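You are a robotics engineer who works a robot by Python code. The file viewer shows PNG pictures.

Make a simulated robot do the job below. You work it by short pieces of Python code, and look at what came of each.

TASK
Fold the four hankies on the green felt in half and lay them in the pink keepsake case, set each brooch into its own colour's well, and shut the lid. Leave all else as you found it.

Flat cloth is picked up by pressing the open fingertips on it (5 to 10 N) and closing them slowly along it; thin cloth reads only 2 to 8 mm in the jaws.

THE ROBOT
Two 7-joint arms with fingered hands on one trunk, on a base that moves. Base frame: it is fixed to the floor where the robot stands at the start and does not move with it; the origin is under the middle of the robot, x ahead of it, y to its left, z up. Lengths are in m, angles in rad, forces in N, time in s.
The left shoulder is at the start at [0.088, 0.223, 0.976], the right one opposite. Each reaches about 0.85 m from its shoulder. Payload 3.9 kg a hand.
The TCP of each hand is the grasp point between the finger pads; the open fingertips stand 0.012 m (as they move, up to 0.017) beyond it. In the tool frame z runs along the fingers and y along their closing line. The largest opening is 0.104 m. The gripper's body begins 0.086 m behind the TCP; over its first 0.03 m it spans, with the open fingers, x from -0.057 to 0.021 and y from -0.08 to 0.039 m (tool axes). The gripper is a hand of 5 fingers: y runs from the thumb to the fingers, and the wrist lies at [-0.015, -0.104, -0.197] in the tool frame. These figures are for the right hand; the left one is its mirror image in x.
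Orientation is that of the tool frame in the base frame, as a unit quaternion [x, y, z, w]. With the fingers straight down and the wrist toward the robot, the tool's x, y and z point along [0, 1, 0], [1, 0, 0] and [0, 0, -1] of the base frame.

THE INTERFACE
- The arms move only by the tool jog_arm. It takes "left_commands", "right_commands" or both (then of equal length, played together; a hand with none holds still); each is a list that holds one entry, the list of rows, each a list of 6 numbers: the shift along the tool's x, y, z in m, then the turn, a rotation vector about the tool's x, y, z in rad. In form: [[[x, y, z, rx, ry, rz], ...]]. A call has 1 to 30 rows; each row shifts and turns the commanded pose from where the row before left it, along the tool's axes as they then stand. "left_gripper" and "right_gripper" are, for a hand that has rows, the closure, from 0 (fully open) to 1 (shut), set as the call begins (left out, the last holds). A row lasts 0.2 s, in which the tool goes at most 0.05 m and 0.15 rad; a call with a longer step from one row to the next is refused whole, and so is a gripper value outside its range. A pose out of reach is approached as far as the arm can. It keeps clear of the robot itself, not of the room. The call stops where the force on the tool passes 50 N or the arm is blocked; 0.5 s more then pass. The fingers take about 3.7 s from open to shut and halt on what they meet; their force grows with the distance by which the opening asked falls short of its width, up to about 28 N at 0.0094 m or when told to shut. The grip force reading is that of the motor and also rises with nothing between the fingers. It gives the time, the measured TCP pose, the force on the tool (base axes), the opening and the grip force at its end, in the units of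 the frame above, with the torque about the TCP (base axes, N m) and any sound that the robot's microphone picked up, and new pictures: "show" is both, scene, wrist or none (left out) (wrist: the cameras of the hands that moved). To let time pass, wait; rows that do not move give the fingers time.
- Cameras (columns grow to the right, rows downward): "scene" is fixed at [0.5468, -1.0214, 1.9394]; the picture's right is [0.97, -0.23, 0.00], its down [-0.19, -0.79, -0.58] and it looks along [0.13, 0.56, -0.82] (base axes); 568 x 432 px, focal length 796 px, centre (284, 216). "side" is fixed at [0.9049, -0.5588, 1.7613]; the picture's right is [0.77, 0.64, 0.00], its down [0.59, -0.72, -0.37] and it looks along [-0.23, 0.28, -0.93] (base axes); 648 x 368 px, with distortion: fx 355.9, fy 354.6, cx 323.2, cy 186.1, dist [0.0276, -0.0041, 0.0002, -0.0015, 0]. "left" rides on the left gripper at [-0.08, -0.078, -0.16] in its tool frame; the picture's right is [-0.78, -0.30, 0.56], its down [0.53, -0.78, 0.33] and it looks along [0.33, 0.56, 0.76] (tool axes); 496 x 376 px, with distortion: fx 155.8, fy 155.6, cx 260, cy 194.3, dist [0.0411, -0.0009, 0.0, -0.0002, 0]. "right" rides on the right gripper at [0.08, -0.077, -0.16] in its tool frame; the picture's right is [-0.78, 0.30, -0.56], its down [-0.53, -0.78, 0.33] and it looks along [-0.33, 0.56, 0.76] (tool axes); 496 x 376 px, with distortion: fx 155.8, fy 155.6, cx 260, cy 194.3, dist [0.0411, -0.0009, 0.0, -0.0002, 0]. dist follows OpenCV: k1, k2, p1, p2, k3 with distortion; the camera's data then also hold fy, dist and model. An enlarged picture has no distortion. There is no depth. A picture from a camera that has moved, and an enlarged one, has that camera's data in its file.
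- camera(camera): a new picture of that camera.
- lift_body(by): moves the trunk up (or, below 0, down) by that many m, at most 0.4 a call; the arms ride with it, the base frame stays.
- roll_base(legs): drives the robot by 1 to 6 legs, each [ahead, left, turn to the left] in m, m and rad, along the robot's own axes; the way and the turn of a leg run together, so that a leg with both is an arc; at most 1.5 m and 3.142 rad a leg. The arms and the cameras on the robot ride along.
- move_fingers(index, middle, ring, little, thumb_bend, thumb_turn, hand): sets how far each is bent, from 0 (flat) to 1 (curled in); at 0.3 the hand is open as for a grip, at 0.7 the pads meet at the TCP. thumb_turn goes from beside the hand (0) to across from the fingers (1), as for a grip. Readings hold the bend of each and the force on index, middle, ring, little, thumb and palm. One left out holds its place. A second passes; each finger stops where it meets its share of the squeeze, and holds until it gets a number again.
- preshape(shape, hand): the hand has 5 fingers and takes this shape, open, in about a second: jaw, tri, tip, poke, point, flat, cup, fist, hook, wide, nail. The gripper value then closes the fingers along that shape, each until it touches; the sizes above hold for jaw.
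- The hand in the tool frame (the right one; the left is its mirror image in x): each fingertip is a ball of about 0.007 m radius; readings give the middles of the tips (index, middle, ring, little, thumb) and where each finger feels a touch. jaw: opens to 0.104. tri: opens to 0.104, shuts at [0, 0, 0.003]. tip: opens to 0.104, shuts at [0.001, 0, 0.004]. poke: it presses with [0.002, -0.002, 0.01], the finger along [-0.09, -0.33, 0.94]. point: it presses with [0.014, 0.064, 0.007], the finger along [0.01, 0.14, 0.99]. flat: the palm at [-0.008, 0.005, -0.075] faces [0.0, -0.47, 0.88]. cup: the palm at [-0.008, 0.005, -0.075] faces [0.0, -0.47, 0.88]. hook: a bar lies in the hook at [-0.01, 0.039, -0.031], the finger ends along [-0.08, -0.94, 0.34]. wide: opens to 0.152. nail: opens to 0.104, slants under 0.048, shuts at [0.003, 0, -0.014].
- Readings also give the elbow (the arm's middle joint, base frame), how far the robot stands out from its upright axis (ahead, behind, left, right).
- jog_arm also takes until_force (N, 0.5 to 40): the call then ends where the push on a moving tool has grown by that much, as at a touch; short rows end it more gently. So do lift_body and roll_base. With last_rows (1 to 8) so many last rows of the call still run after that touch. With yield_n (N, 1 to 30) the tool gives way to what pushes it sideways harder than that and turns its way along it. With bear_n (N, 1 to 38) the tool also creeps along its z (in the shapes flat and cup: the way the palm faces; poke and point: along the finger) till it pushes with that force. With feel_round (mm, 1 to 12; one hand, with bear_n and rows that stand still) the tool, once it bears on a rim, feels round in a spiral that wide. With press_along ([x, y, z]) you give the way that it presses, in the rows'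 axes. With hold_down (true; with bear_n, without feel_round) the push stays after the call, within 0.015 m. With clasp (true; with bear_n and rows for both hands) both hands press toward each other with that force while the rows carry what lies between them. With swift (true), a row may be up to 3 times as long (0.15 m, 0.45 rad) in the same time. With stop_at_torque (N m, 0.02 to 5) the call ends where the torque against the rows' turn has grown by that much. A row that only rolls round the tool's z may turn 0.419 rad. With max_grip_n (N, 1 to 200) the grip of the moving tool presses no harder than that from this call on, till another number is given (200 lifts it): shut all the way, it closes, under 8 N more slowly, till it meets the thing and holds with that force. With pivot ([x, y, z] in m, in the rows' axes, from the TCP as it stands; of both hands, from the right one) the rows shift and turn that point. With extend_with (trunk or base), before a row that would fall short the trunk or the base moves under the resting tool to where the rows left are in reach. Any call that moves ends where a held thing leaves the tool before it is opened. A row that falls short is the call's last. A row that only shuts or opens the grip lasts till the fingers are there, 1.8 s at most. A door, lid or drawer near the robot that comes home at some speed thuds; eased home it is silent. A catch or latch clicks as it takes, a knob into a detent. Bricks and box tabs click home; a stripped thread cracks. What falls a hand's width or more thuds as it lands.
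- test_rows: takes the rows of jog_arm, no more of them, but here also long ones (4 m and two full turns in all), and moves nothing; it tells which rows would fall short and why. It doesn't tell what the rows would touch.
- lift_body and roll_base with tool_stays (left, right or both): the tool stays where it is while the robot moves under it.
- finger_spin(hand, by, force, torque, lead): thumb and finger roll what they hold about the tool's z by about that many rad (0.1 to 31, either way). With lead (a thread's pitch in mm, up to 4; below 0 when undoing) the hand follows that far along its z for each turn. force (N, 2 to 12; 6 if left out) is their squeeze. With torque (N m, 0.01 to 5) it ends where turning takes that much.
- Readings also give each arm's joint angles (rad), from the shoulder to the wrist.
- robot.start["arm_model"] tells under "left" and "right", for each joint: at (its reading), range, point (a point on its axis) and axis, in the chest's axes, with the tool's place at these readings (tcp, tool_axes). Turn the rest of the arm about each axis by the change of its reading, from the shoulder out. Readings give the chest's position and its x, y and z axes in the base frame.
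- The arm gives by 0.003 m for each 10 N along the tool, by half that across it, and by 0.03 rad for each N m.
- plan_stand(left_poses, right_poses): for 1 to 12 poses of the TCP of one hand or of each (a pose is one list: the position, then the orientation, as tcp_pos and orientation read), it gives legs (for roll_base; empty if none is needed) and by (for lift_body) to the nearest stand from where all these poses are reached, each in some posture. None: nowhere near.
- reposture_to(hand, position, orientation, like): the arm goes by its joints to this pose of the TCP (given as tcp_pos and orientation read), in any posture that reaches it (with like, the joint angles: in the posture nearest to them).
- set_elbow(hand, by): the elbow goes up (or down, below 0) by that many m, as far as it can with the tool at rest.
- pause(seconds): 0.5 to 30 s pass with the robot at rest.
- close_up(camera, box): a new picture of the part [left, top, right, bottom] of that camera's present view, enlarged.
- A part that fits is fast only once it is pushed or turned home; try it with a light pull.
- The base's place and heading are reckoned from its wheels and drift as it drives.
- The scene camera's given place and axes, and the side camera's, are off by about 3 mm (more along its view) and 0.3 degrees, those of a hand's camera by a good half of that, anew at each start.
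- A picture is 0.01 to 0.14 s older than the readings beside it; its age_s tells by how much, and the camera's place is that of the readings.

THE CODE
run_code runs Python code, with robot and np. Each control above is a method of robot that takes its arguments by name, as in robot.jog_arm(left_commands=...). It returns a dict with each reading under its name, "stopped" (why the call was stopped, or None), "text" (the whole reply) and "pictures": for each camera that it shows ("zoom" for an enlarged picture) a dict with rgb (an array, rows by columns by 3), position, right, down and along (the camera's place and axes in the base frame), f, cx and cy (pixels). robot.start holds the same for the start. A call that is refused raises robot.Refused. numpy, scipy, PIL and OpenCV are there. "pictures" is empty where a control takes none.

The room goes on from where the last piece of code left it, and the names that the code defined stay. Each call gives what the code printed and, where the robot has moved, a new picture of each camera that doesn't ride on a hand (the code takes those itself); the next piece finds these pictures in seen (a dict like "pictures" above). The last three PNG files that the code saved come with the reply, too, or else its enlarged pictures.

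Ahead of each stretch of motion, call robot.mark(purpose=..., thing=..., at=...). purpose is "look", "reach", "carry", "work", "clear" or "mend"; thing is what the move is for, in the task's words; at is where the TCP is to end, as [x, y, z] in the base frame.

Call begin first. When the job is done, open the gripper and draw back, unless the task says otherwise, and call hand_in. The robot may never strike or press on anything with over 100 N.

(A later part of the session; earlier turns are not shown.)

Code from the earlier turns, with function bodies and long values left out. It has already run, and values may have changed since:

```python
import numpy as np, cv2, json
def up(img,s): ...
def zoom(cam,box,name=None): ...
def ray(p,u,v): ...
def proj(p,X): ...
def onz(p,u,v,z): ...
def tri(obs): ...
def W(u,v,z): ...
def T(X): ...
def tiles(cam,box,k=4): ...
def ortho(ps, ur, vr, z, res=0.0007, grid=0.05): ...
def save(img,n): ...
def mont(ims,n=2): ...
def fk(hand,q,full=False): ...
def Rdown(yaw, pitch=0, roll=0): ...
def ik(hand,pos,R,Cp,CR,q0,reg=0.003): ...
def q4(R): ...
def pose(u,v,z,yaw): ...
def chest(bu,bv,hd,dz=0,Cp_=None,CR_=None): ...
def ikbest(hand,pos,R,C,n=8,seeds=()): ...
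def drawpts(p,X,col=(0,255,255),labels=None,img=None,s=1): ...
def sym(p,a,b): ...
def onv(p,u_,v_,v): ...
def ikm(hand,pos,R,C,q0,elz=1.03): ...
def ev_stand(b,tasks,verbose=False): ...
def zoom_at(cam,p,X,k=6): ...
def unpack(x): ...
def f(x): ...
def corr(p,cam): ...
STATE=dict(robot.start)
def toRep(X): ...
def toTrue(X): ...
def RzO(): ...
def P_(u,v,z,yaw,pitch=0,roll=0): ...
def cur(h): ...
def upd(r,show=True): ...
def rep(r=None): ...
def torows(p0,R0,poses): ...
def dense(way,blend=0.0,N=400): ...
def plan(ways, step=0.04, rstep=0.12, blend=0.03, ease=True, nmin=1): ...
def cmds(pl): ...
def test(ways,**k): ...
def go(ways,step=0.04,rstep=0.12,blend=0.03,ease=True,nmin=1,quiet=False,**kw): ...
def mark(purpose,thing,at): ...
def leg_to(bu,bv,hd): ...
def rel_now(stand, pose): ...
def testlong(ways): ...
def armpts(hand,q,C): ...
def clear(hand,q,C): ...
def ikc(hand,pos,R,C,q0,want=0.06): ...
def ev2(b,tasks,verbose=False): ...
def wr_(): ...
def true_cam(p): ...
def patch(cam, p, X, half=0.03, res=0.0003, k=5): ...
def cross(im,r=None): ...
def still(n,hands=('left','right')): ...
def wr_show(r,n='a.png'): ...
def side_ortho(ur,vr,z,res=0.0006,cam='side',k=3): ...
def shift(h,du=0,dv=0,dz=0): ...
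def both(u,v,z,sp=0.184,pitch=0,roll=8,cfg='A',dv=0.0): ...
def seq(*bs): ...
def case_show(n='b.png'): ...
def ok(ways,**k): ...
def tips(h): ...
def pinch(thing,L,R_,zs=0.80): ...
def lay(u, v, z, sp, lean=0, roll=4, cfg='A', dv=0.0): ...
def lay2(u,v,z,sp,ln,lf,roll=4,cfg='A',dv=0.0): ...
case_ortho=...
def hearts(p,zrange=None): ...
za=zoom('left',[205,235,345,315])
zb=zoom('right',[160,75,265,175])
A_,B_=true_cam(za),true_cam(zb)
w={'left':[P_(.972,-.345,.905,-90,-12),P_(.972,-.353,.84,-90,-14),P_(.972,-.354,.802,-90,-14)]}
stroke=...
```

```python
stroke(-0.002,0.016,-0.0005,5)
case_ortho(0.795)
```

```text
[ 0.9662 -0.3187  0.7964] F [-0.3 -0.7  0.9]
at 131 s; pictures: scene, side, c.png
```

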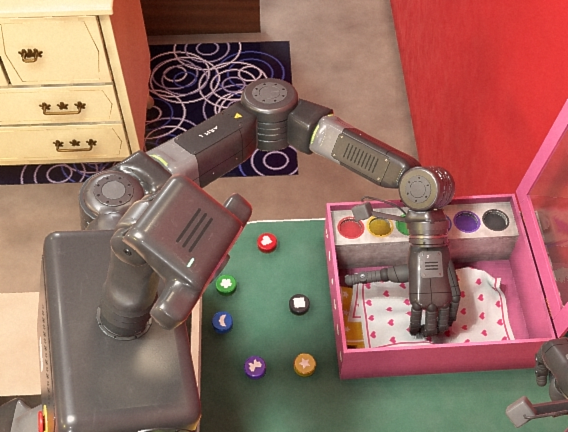

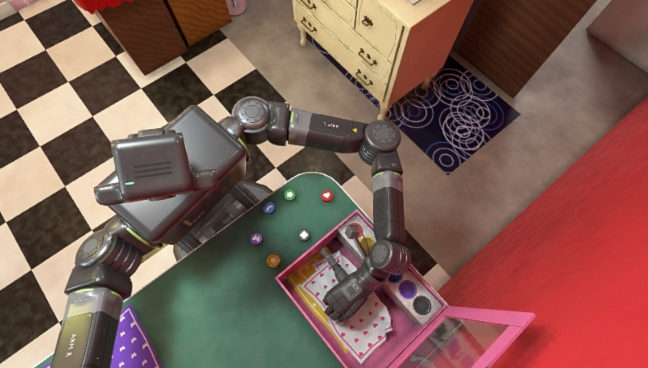

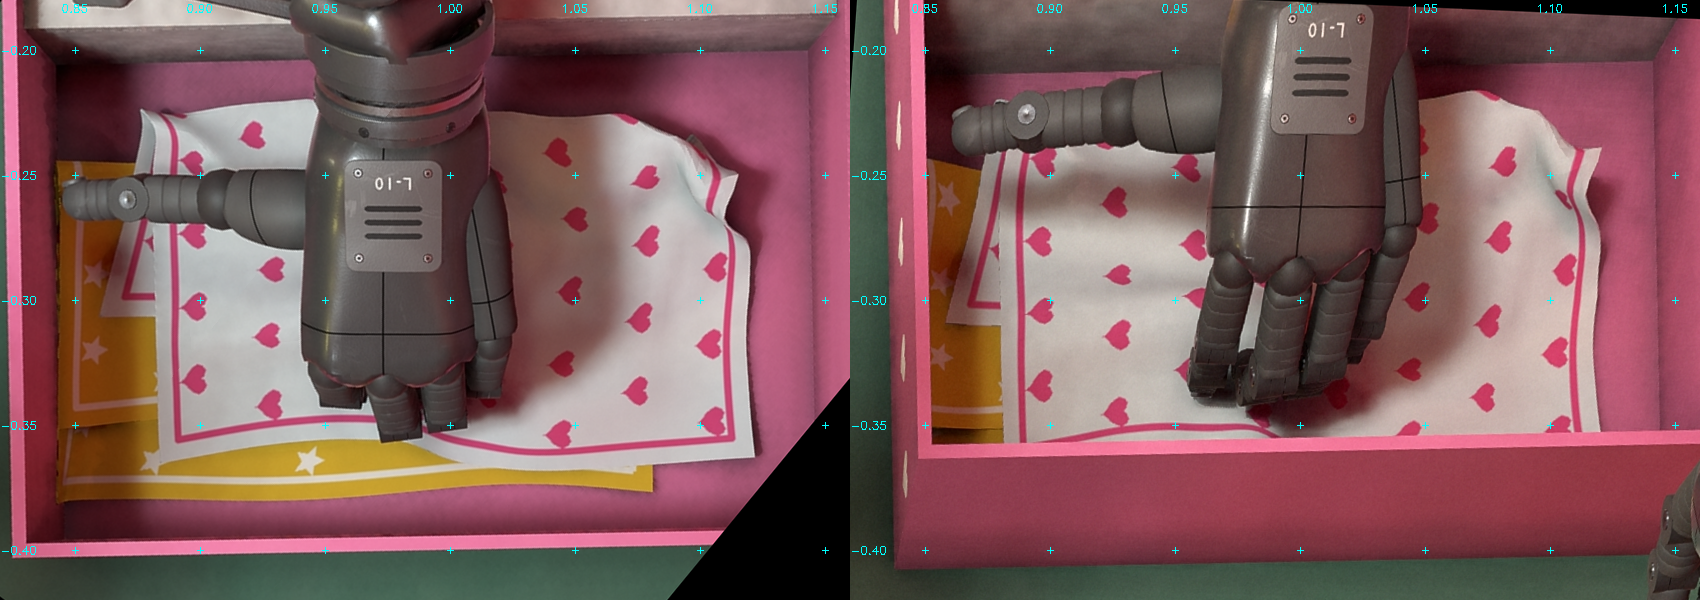

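```python
mark('mend','white hanky',W(.873,-.292,.80))
go({'left':[shift('left',dz=0.02),P_(.96,-.305,.885,-90,-4)]},step=0.025,blend=0.01,quiet=True)
upd(robot.preshape(shape='poke',hand='left'),False)
w={'left':[P_(.89,-.293,.885,-90,0,-4),P_(.8735,-.291,.86,-90,0,-6),P_(.8735,-.291,.806,-90,0,-6)]}
if ok(w,step=0.018,blend=0.012):
    go(w,step=0.018,blend=0.012); print(STATE['left_fingertips']); print(tips('left'))
    pl_,pr_=wr_(); up(np.hstack([pl_['rgb'],pr_['rgb']]),2).save('a.png'); case_ortho(0.795)
```

```text
t 136.3 stopped: None
   left joints allow a turn about the tool's z of: [2.618, -3.84]
   left [ 0.8729 -0.2912  0.8067] yaw -89.8 z [-0.109  0.004 -0.994] F [-0.   0.1 -0.1] gap 0.0 grip 0.1 ff [0.1, 0.0, 0.0, 0.0, 0.0, 0.0]
       q [ 1.84  0.74 -1.48  1.88  2.05 -1.19 -0.65] el [0.71 0.05 0.98]
   right [ 1.0963 -0.5005  0.9479] yaw 89.9 z [ 0.072  0.007 -0.997] F [ 0.   0.3 -0.2] gap 0.023 grip 0.1 ff [0.1, 0.1, 0.0, 0.0, 0.1, 0.0]
       q [ 2.29  0.7  -1.78  1.25  2.31 -1.27 -0.89] el [ 0.86 -0.79  1.09]
[[-0.0024, 0.0003, 0.0033], [0.0097, -0.0026, -0.0475], [0.0252, -0.0071, -0.0549], [0.0381, -0.0089, -0.0605], [-0.0059, -0.0036, -0.0421]]
[[ 0.8702 -0.2915  0.8037]
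 [ 0.8877 -0.2888  0.8529]
 [ 0.9039 -0.2842  0.8586]
 [ 0.9173 -0.2824  0.8627]
 [ 0.8716 -0.2878  0.8492]]
at 136 s; pictures: scene, side, a.png, c.png
```

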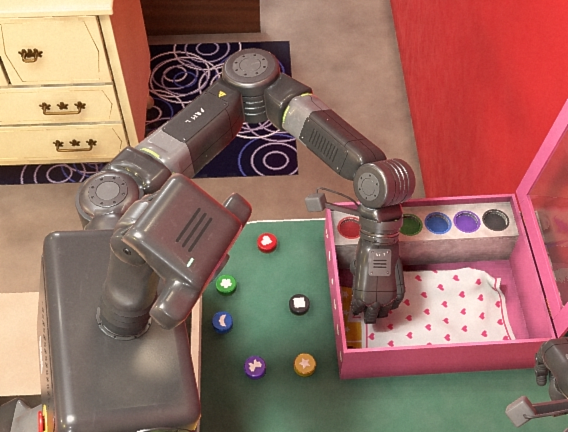

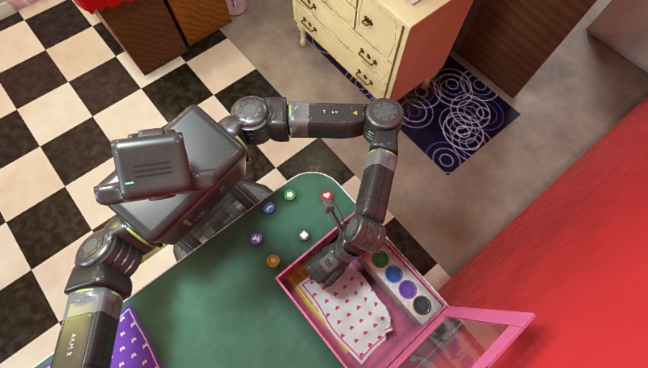

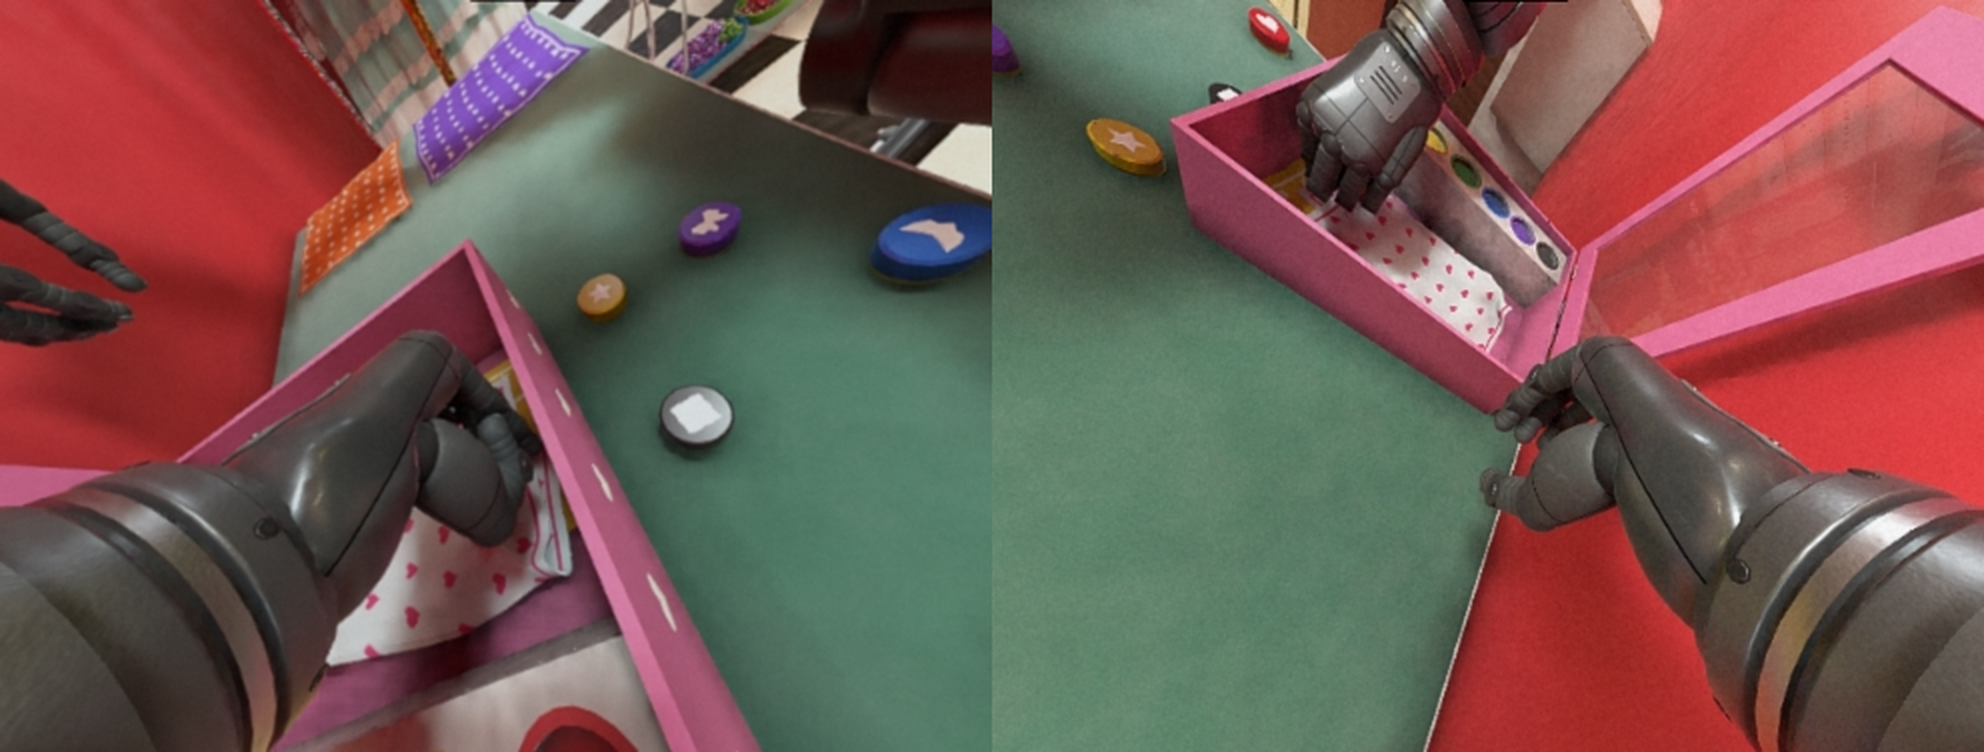

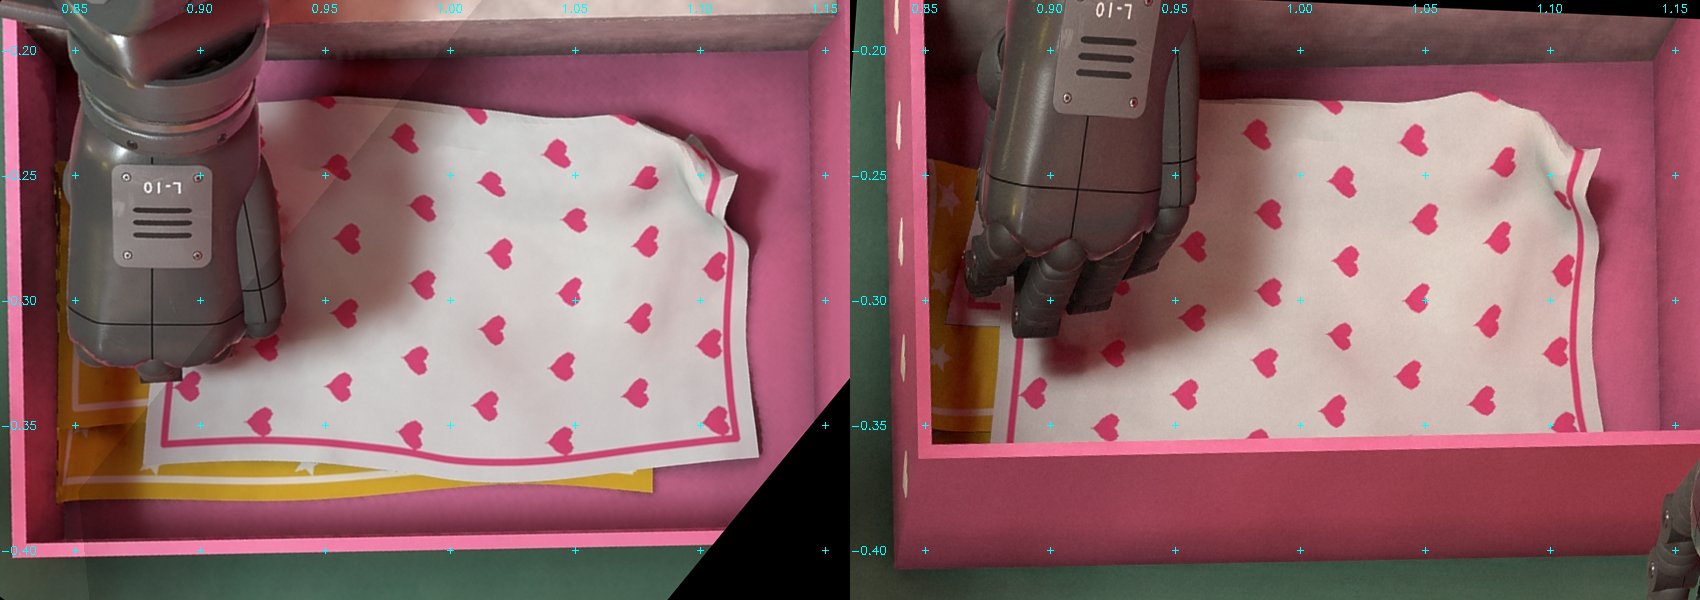

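```python
mark('mend','white hanky',W(1.094,-.335,.797))
w={'left':[P_(.885,-.293,.84,-90,0,-3),P_(.903,-.30,.86,-90,0,0)],'right':[P_(1.092,-.42,.94,90,0,-10),P_(1.092,-.345,.925,90,0,-14)]}
if ok(w,step=0.03,blend=0.015):
    go(w,step=0.03,blend=0.015,quiet=True)
    upd(robot.preshape(shape='jaw',hand='left'),False)
    w={'left':[P_(.903,-.305,.85,-90,0,0)],'right':[P_(1.094,-.333,.86,90,0,-14)]}
    go(w,step=0.01,left_gripper=0.72,right_gripper=0.72,quiet=True,nmin=12)
    w={'left':[P_(.903,-.336,.825,-90,0,0),P_(.903,-.336,.806,-90,0,0)],'right':[P_(1.095,-.334,.83,90,1,-14),P_(1.095,-.334,.804,90,1,-14)]}
    if ok(w,step=0.012,blend=0.006):
        r=go(w,step=0.012,blend=0.006,show='wrist'); wr_show(r); print(tips('left')); print(tips('right')); case_show()
```

```text
t 144.6 stopped: None
   left joints allow a turn about the tool's z of: [2.618, -3.665] | right joints allow a turn about the tool's z of: [0.349, -1.222]
   left [ 0.9028 -0.3357  0.8062] yaw -89.9 z [-0.002  0.004 -1.   ] F [0.3 1.6 0.7] gap 0.0282 grip 0.2 ff [0.0, 1.9, 0.0, 0.1, 0.1, 0.0]
       q [ 1.86  0.61 -1.49  1.84  1.94 -1.1  -0.6 ] el [0.75 0.02 0.98]
   right [ 1.0946 -0.3342  0.8046] yaw 90.0 z [ 0.243 -0.013 -0.97 ] F [-0.   0.2  0. ] gap 0.0277 grip 0.2 ff [0.0, 0.0, 0.0, 0.0, 0.0, 0.0]
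       q [ 2.12  0.4  -1.92  1.37  2.01 -0.73 -0.63] el [ 0.9  -0.69  1.05]
[[ 0.8965 -0.3575  0.8029]
 [ 0.9136 -0.3567  0.8022]
 [ 0.9301 -0.3576  0.807 ]
 [ 0.9462 -0.36    0.8181]
 [ 0.9028 -0.3138  0.803 ]]
[[ 1.0893 -0.3124  0.7995]
 [ 1.1064 -0.3127  0.8033]
 [ 1.1214 -0.3117  0.8111]
 [ 1.1317 -0.3104  0.8272]
 [ 1.0953 -0.3574  0.802 ]]
at 145 s; pictures: scene, side, a.png, b.png
```

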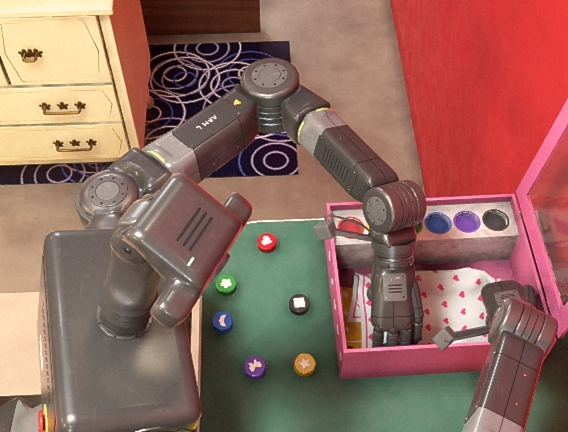

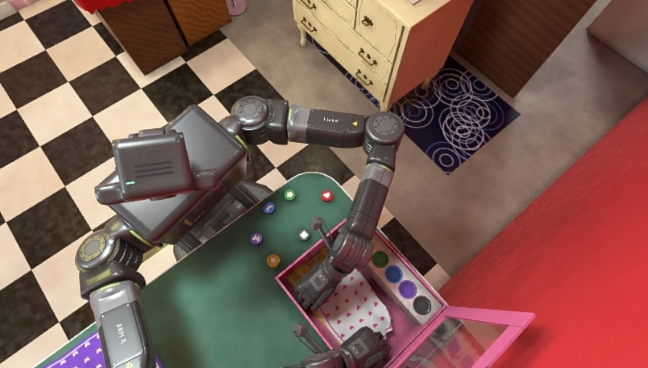

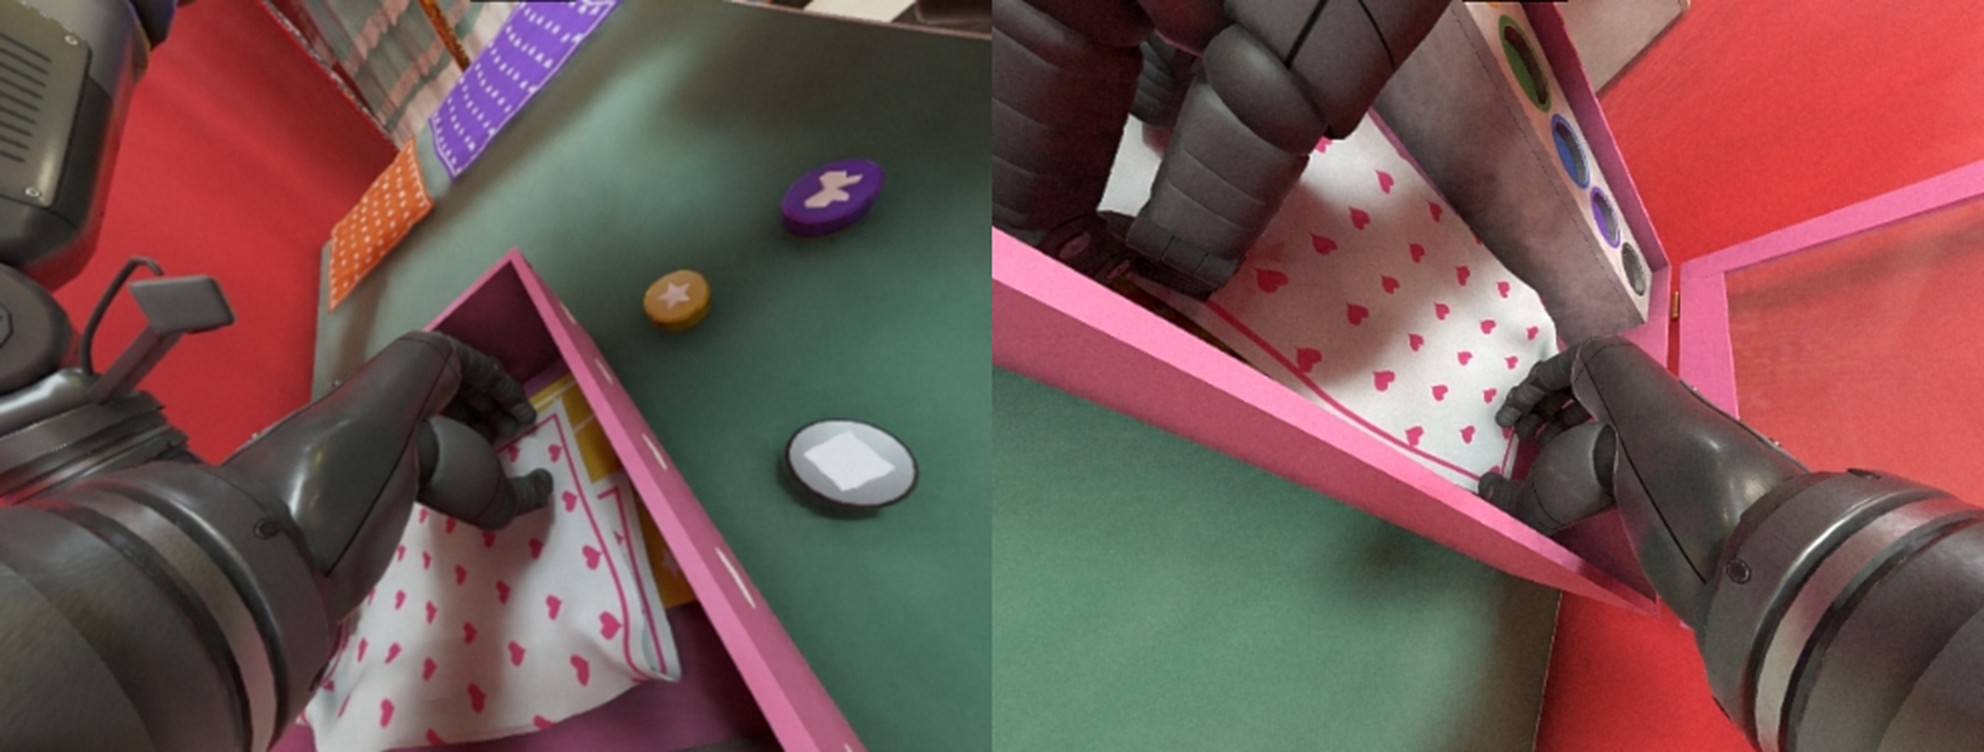

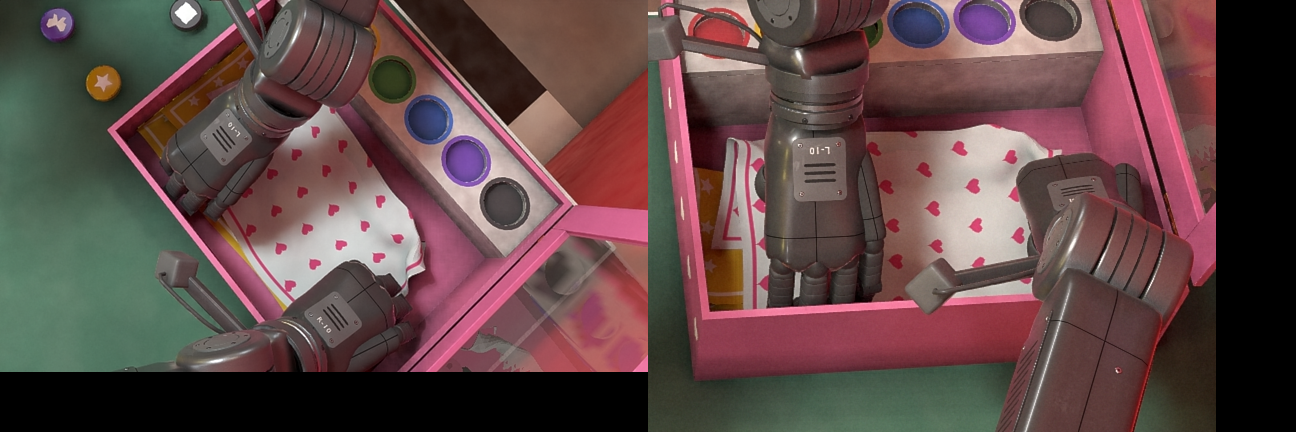

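```python
go({'left':[P_(.903,-.334,.8005,-90,0,0)],'right':[P_(1.095,-.333,.7985,90,-2,-14)]},step=0.004,quiet=True)
upd(robot.jog_arm(**still(4),bear_n=2.5)); print(tips('left')[[0,1,4]]); print(tips('right')[[0,1,4]])
r=upd(robot.jog_arm(**still(7),bear_n=2.5,left_gripper=1.0,right_gripper=1.0,show='wrist'))
wr_show(r,'b.png')
r=go({h:[shift(h,dz=0.025,dv=0.004)] for h in ('left','right')},step=0.008,show='wrist'); wr_show(r); 
zs=[zoom('left',[235,160,345,300]),zoom('right',[130,130,290,270]),zoom('side',[280,250,370,330])]
save(mont([z['rgb'] for z in zs],3),'c.png')
```

```text
t 147.1 stopped: None
   left joints allow a turn about the tool's z of: [2.618, -3.665] | right joints allow a turn about the tool's z of: [0.175, -1.222]
   left [ 0.903  -0.3346  0.7983] yaw -89.9 z [-0.002  0.002 -1.   ] F [0.3 0.4 2.8] gap 0.029 grip 0.1 ff [0.0, 0.0, 0.0, 0.0, 0.1, 0.1]
       q [ 1.84  0.62 -1.49  1.84  1.93 -1.09 -0.61] el [0.74 0.02 0.98]
   right [ 1.0951 -0.3331  0.7999] yaw 89.8 z [ 0.243  0.028 -0.97 ] F [-0.3  0.3  3.4] gap 0.0282 grip 0.0 ff [0.0, 0.0, 0.0, 0.0, 3.2, 0.0]
       q [ 2.09  0.42 -1.91  1.38  2.01 -0.69 -0.65] el [ 0.91 -0.7   1.04]
[[ 0.8972 -0.355   0.7943]
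 [ 0.9137 -0.3571  0.7953]
 [ 0.9023 -0.3117  0.7952]]
[[ 1.0895 -0.3113  0.7951]
 [ 1.107  -0.3117  0.7995]
 [ 1.0957 -0.3554  0.796 ]]
t 150.1 stopped: None
   left joints allow a turn about the tool's z of: [2.618, -3.665] | right joints allow a turn about the tool's z of: [0.175, -1.222]
   left [ 0.9029 -0.3346  0.8011] yaw -90.0 z [-0.004 -0.    -1.   ] F [-0.8 -0.1  2.9] gap 0.0 grip 28.3 ff [0.0, 0.0, 0.0, 0.0, 0.1, 0.0]
       q [ 1.84  0.62 -1.49  1.84  1.94 -1.1  -0.61] el [0.74 0.02 0.98]
   right [ 1.095  -0.3331  0.7999] yaw 89.8 z [ 0.243  0.028 -0.97 ] F [0.7 0.7 2.1] gap 0.0 grip 27.5 ff [0.0, 0.0, 0.0, 0.0, 0.0, 0.1]
       q [ 2.09  0.42 -1.9   1.38  2.01 -0.69 -0.65] el [ 0.91 -0.7   1.04]
t 152.3 stopped: None
   left joints allow a turn about the tool's z of: [2.618, -3.84] | right joints allow a turn about the tool's z of: [0.349, -1.222]
   left [ 0.9029 -0.3303  0.8262] yaw -89.9 z [-0.002 -0.    -1.   ] F [ 0.1  0.1 -0.3] gap 0.0 grip 28.0 ff [0.0, 0.0, 0.0, 0.0, 0.1, 0.1]
       q [ 1.87  0.62 -1.45  1.84  1.97 -1.14 -0.6 ] el [0.74 0.02 0.99]
   right [ 1.0951 -0.3295  0.8247] yaw 89.9 z [ 0.243  0.028 -0.97 ] F [ 0.2  0.  -0.3] gap 0.0 grip 3.0 ff [0.0, 0.0, 0.0, 0.0, 0.1, 0.0]
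       q [ 2.12  0.41 -1.87  1.37  2.02 -0.74 -0.64] el [ 0.9  -0.7   1.05]
at 152 s; pictures: scene, side, b.png, a.png, c.png
```

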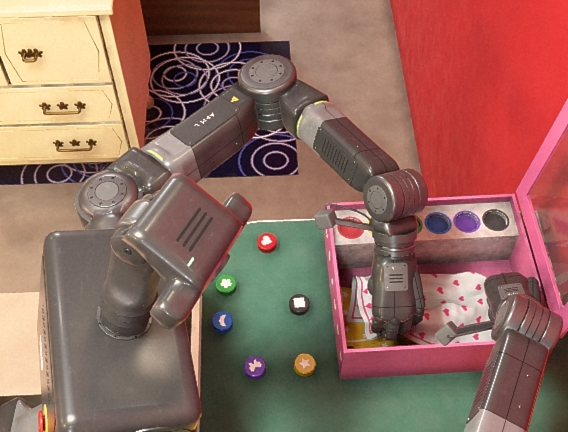

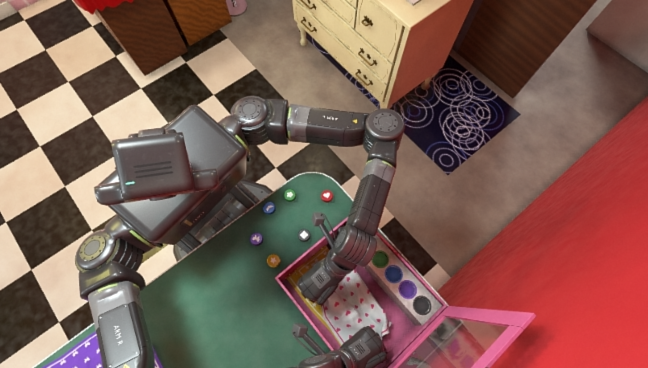

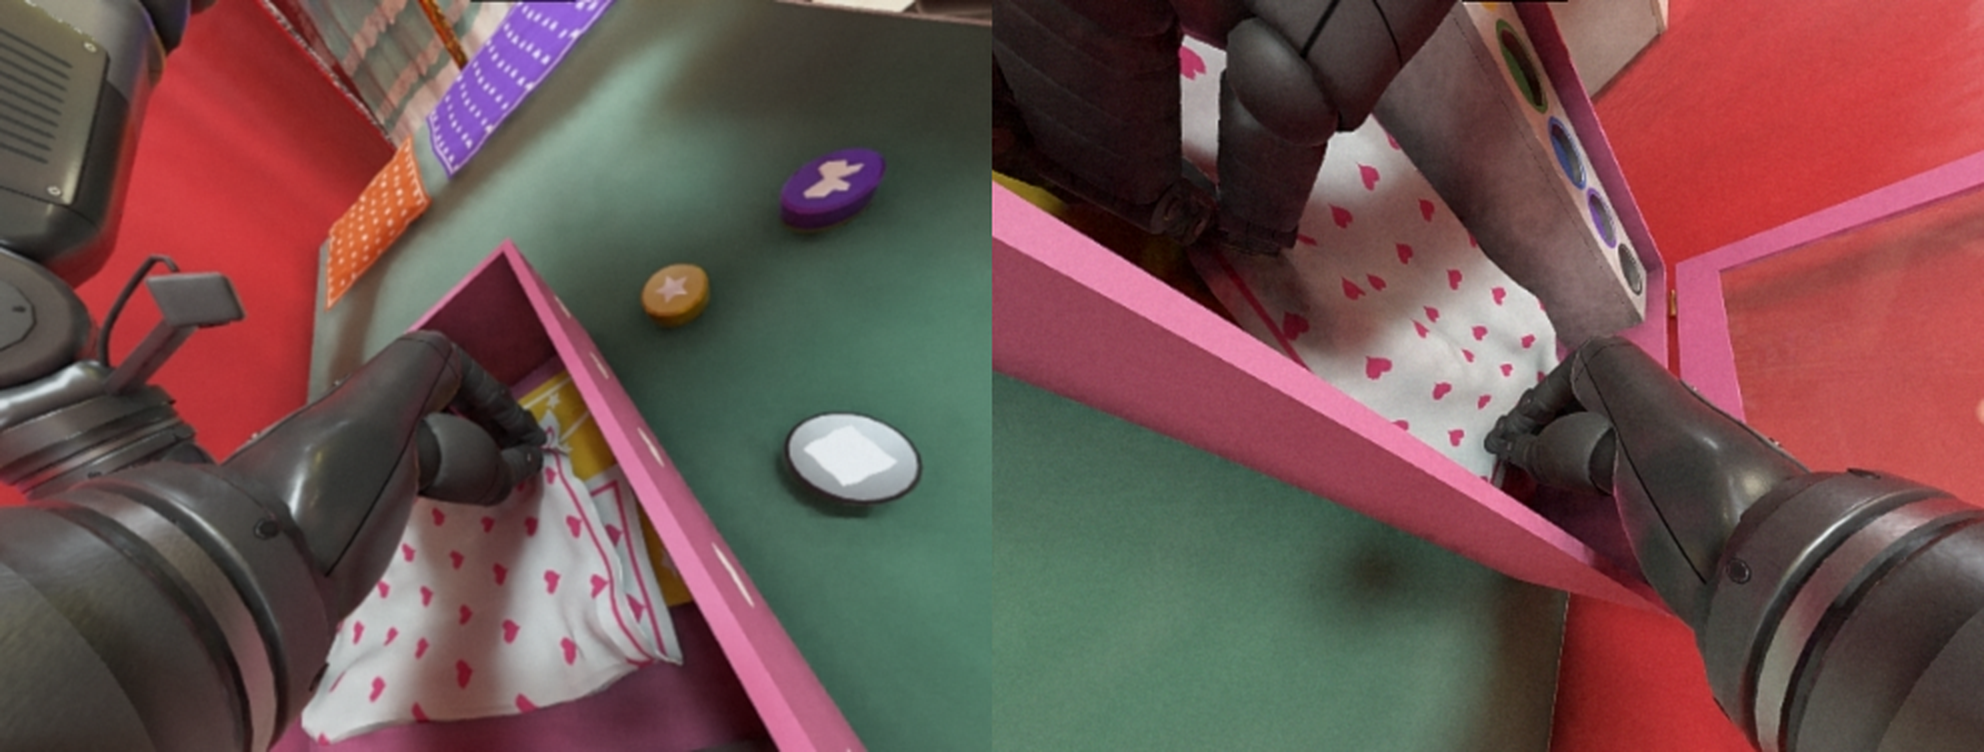

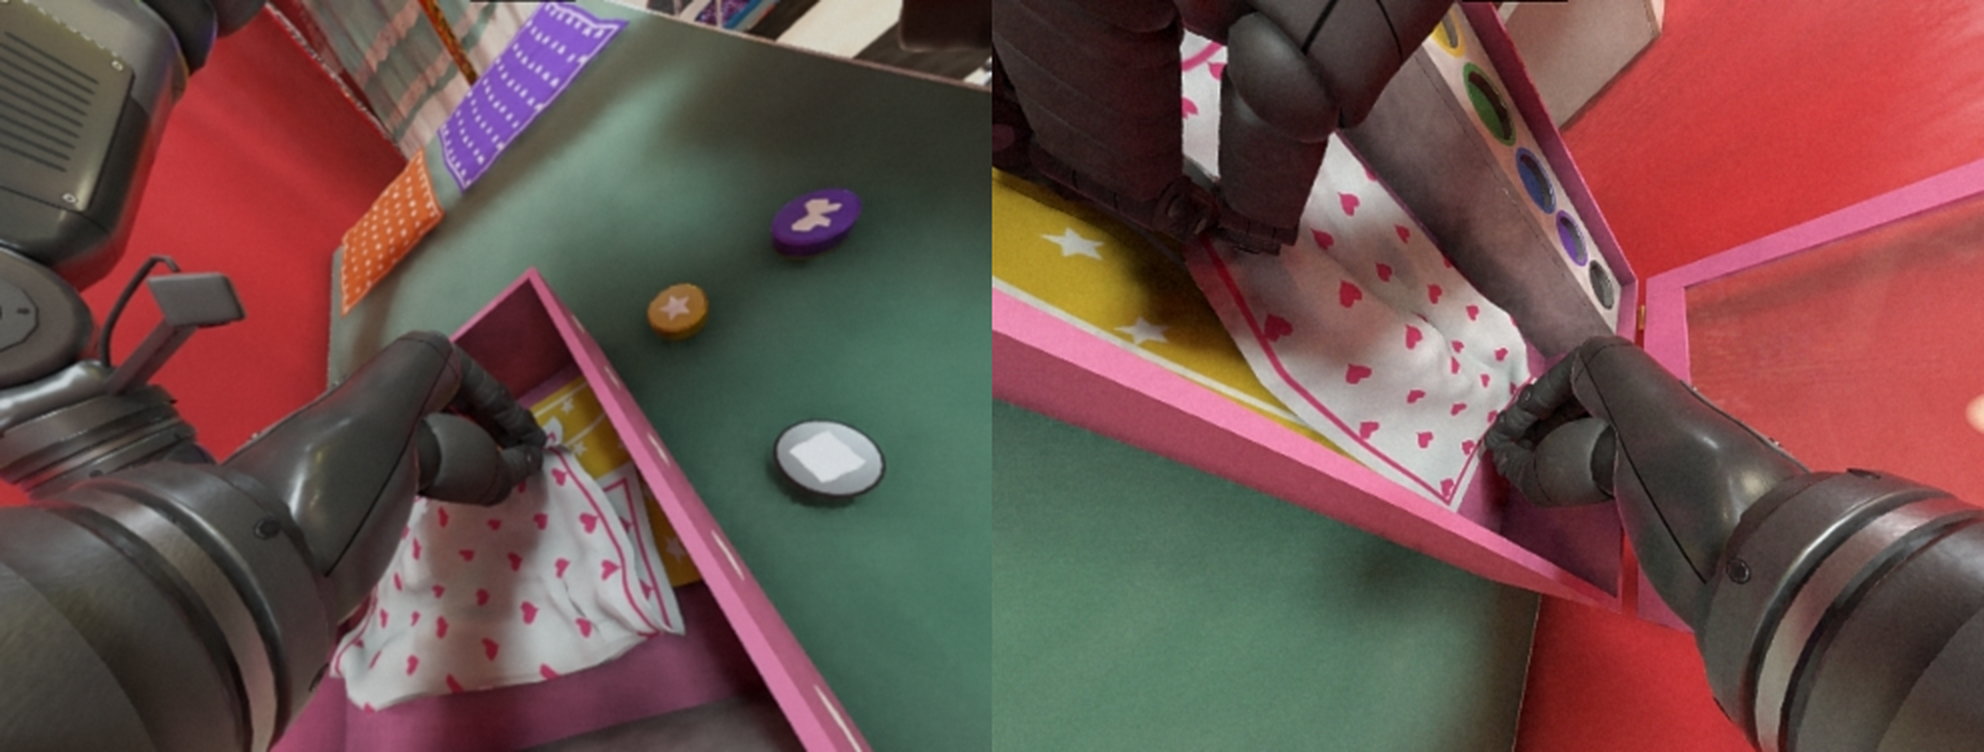

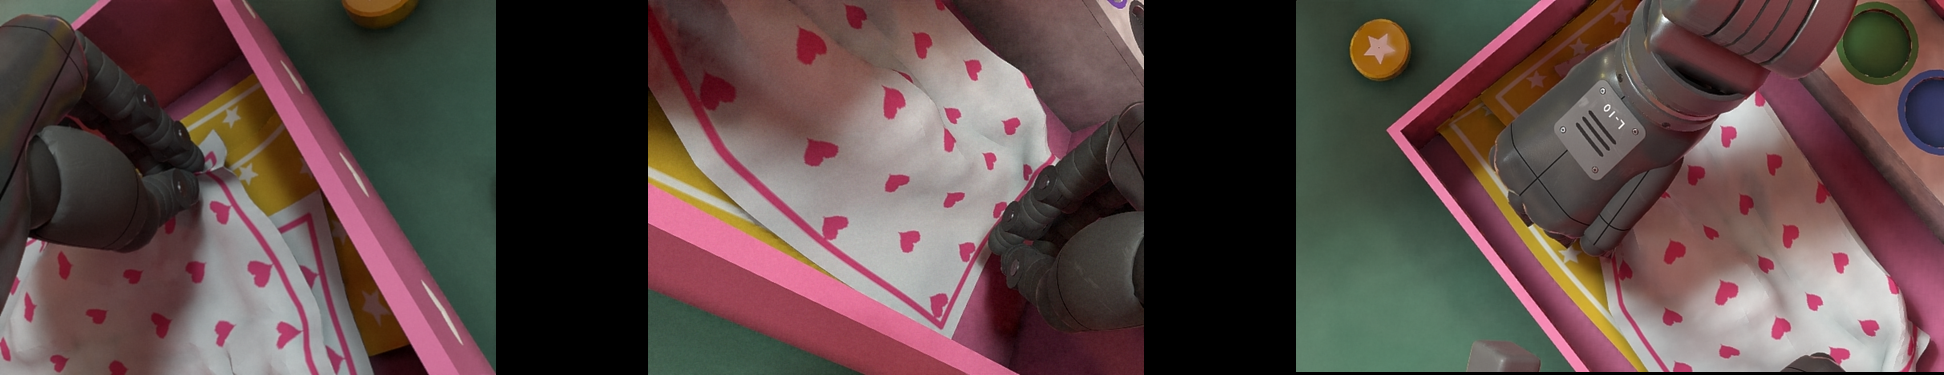

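```python
save(np.hstack([ortho([true_cam(zs[1])],(0.98,1.15),(-0.40,-0.22),0.787,0.0003),side_ortho((0.98,1.15),(-0.40,-0.22),0.79,0.0003,'side',5)]),'a.png')
```

```text
at 152 s; pictures: a.png
```

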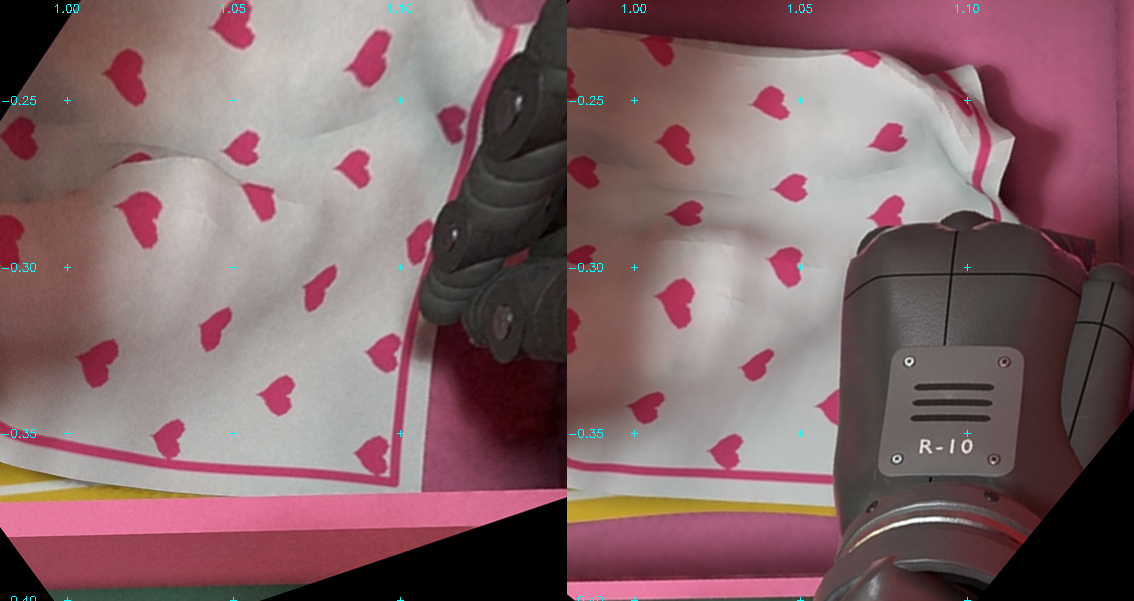

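```python
mark('mend','white hanky',W(1.083,-.326,.798))
go({'right':[P_(1.083,-.326,.822,90,-1.5,-7)]},right_gripper=0.70,nmin=4,quiet=True)
go({'right':[P_(1.083,-.326,.801,90,-1.5,-7)]},step=0.008,quiet=True)
upd(robot.jog_arm(**still(4,['right']),bear_n=3)); print(tips('right')[[0,1,4]])
r=upd(robot.jog_arm(**still(7,['right']),bear_n=3,right_gripper=1.0),False); print(tips('right')[[0,1,4]],STATE['right_ft_force'])
r=go({'left':[shift('left',dz=0.01,dv=0.003)],'right':[shift('right',dz=0.036)]},step=0.008,show='wrist'); wr_show(r)
zs=[zoom('left',[235,160,345,300]),zoom('right',[130,130,290,270]),zoom('side',[280,250,370,330])]
save(mont([z['rgb'] for z in zs],3),'c.png')
```

```text
t 155.8 stopped: None
   right joints allow a turn about the tool's z of: [0.524, -1.047]
   left [ 0.9026 -0.3303  0.8258] yaw -89.9 z [-0.002  0.002 -1.   ] F [-0.   0.2 -0.3] gap 0.0 grip 27.4 ff [0.0, 0.0, 0.1, 0.1, 0.0, 0.0]
       q [ 1.88  0.62 -1.45  1.84  1.97 -1.15 -0.6 ] el [0.74 0.02 0.99]
   right [ 1.0829 -0.3259  0.8001] yaw 90.0 z [ 0.12   0.025 -0.992] F [-1.2 -0.1  3.7] gap 0.0294 grip 0.0 ff [0.0, 0.1, 0.1, 0.0, 0.1, 0.1]
       q [ 2.05  0.39 -1.85  1.31  2.12 -0.8  -0.69] el [ 0.91 -0.69  1.03]
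[[ 1.0774 -0.3025  0.7957]
 [ 1.0942 -0.3038  0.7981]
 [ 1.084  -0.3497  0.7963]]
[[ 1.0776 -0.321   0.7955]
 [ 1.0938 -0.3245  0.7967]
 [ 1.083  -0.3339  0.7972]] [-0.1, -0.4, 2.8]
t 160.4 stopped: None
   left joints allow a turn about the tool's z of: [2.618, -3.84] | right joints allow a turn about the tool's z of: [1.92, -1.047]
   left [ 0.9031 -0.3273  0.8355] yaw -89.9 z [-0.002  0.002 -1.   ] F [-0.1  0.3 -0.1] gap 0.0 grip 27.9 ff [0.0, 0.0, 0.0, 0.1, 0.1, 0.0]
       q [ 1.89  0.63 -1.44  1.83  1.99 -1.17 -0.59] el [0.74 0.02 0.99]
   right [ 1.083  -0.3259  0.8353] yaw 90.0 z [ 0.12   0.023 -0.992] F [ 0.   0.  -0.2] gap 0.0 grip 27.9 ff [0.0, 0.1, 0.0, 0.0, 0.0, 0.0]
       q [ 2.1   0.39 -1.81  1.29  2.12 -0.87 -0.67] el [ 0.91 -0.69  1.05]
at 161 s; pictures: scene, side, a.png, c.png
```

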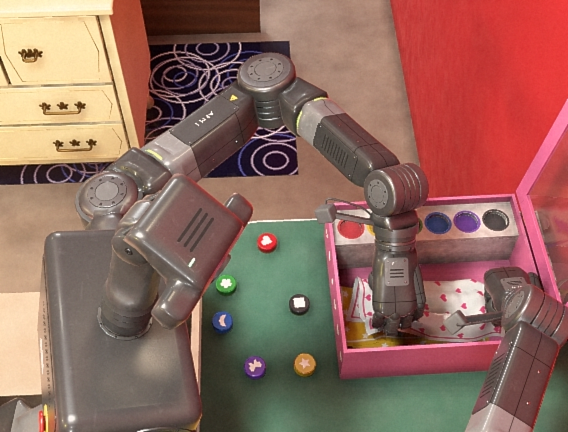

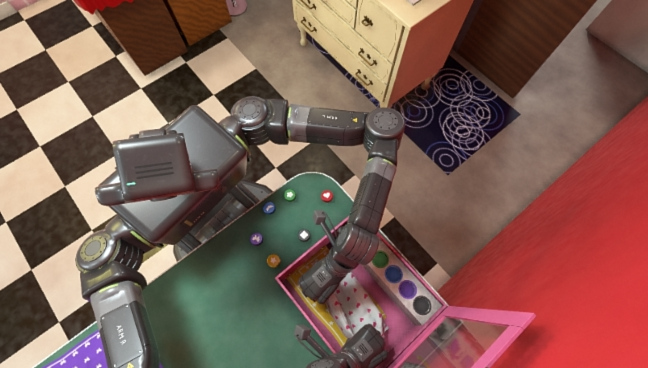

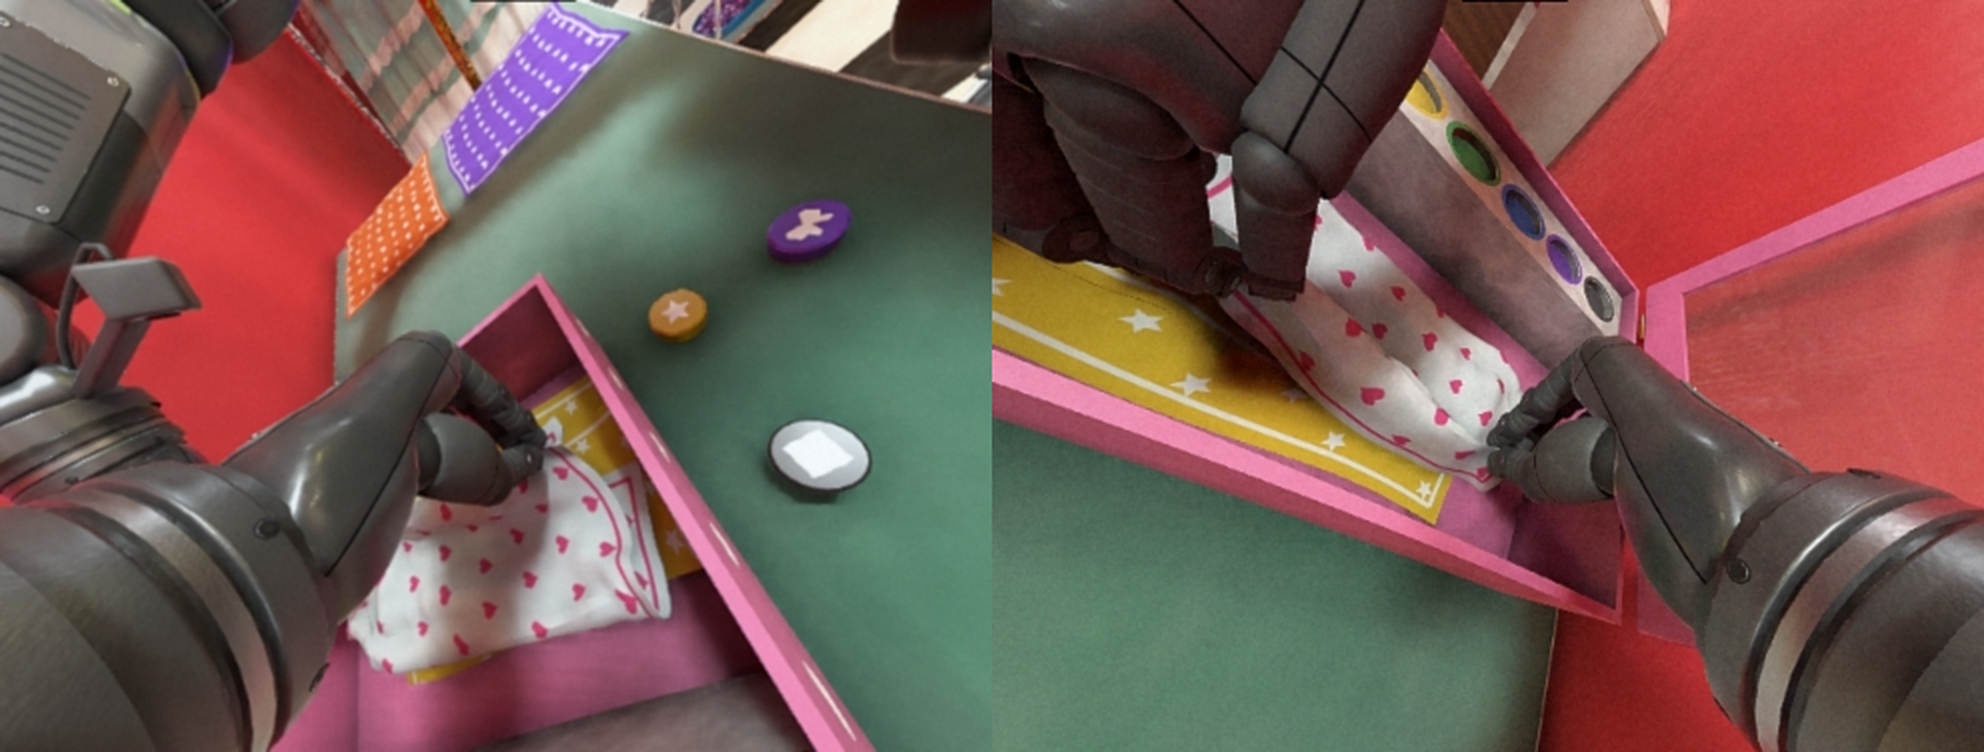

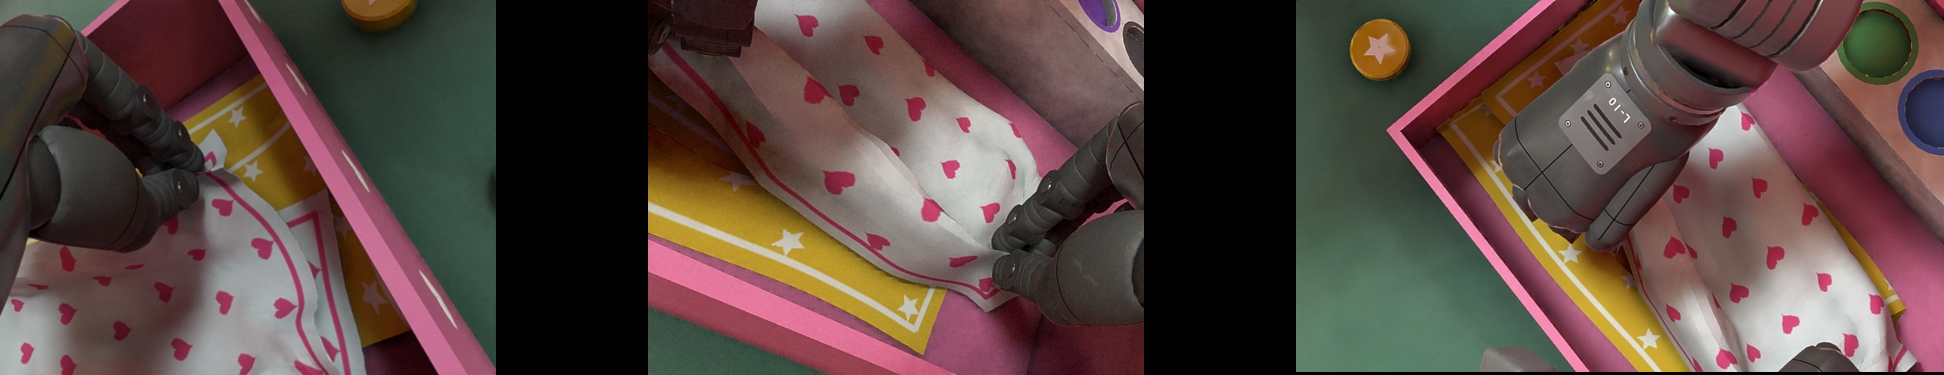

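```python
mark('mend','white hanky',W(1.086,-.31,.92))
w={'left':[P_(.897,-.31,.92,-90,0,0)],'right':[P_(1.086,-.31,.92,90,0,-7)]}
if ok(w,step=0.018):
    r=go(w,step=0.018,show='wrist'); wr_show(r); case_show()
```

```text
t 163.0 stopped: None
   left joints allow a turn about the tool's z of: [2.269, -4.014] | right joints allow a turn about the tool's z of: [1.92, -0.698]
   left [ 0.8973 -0.3097  0.9198] yaw -90.0 z [-0.002 -0.    -1.   ] F [ 1.9  0.3 -0.2] gap 0.0 grip 28.1 ff [0.0, 0.1, 0.1, 0.0, 0.0, 0.1]
       q [ 2.03  0.64 -1.36  1.78  2.14 -1.31 -0.58] el [0.73 0.02 1.03]
   right [ 1.0858 -0.3101  0.9192] yaw 90.1 z [ 0.126  0.    -0.992] F [-1.8  0.2 -0.3] gap 0.0 grip 27.8 ff [0.0, 0.0, 0.0, 0.0, 0.0, 0.1]
       q [ 2.23  0.29 -1.78  1.13  2.22 -1.04 -0.68] el [ 0.9  -0.66  1.09]
at 163 s; pictures: scene, side, a.png, b.png
```

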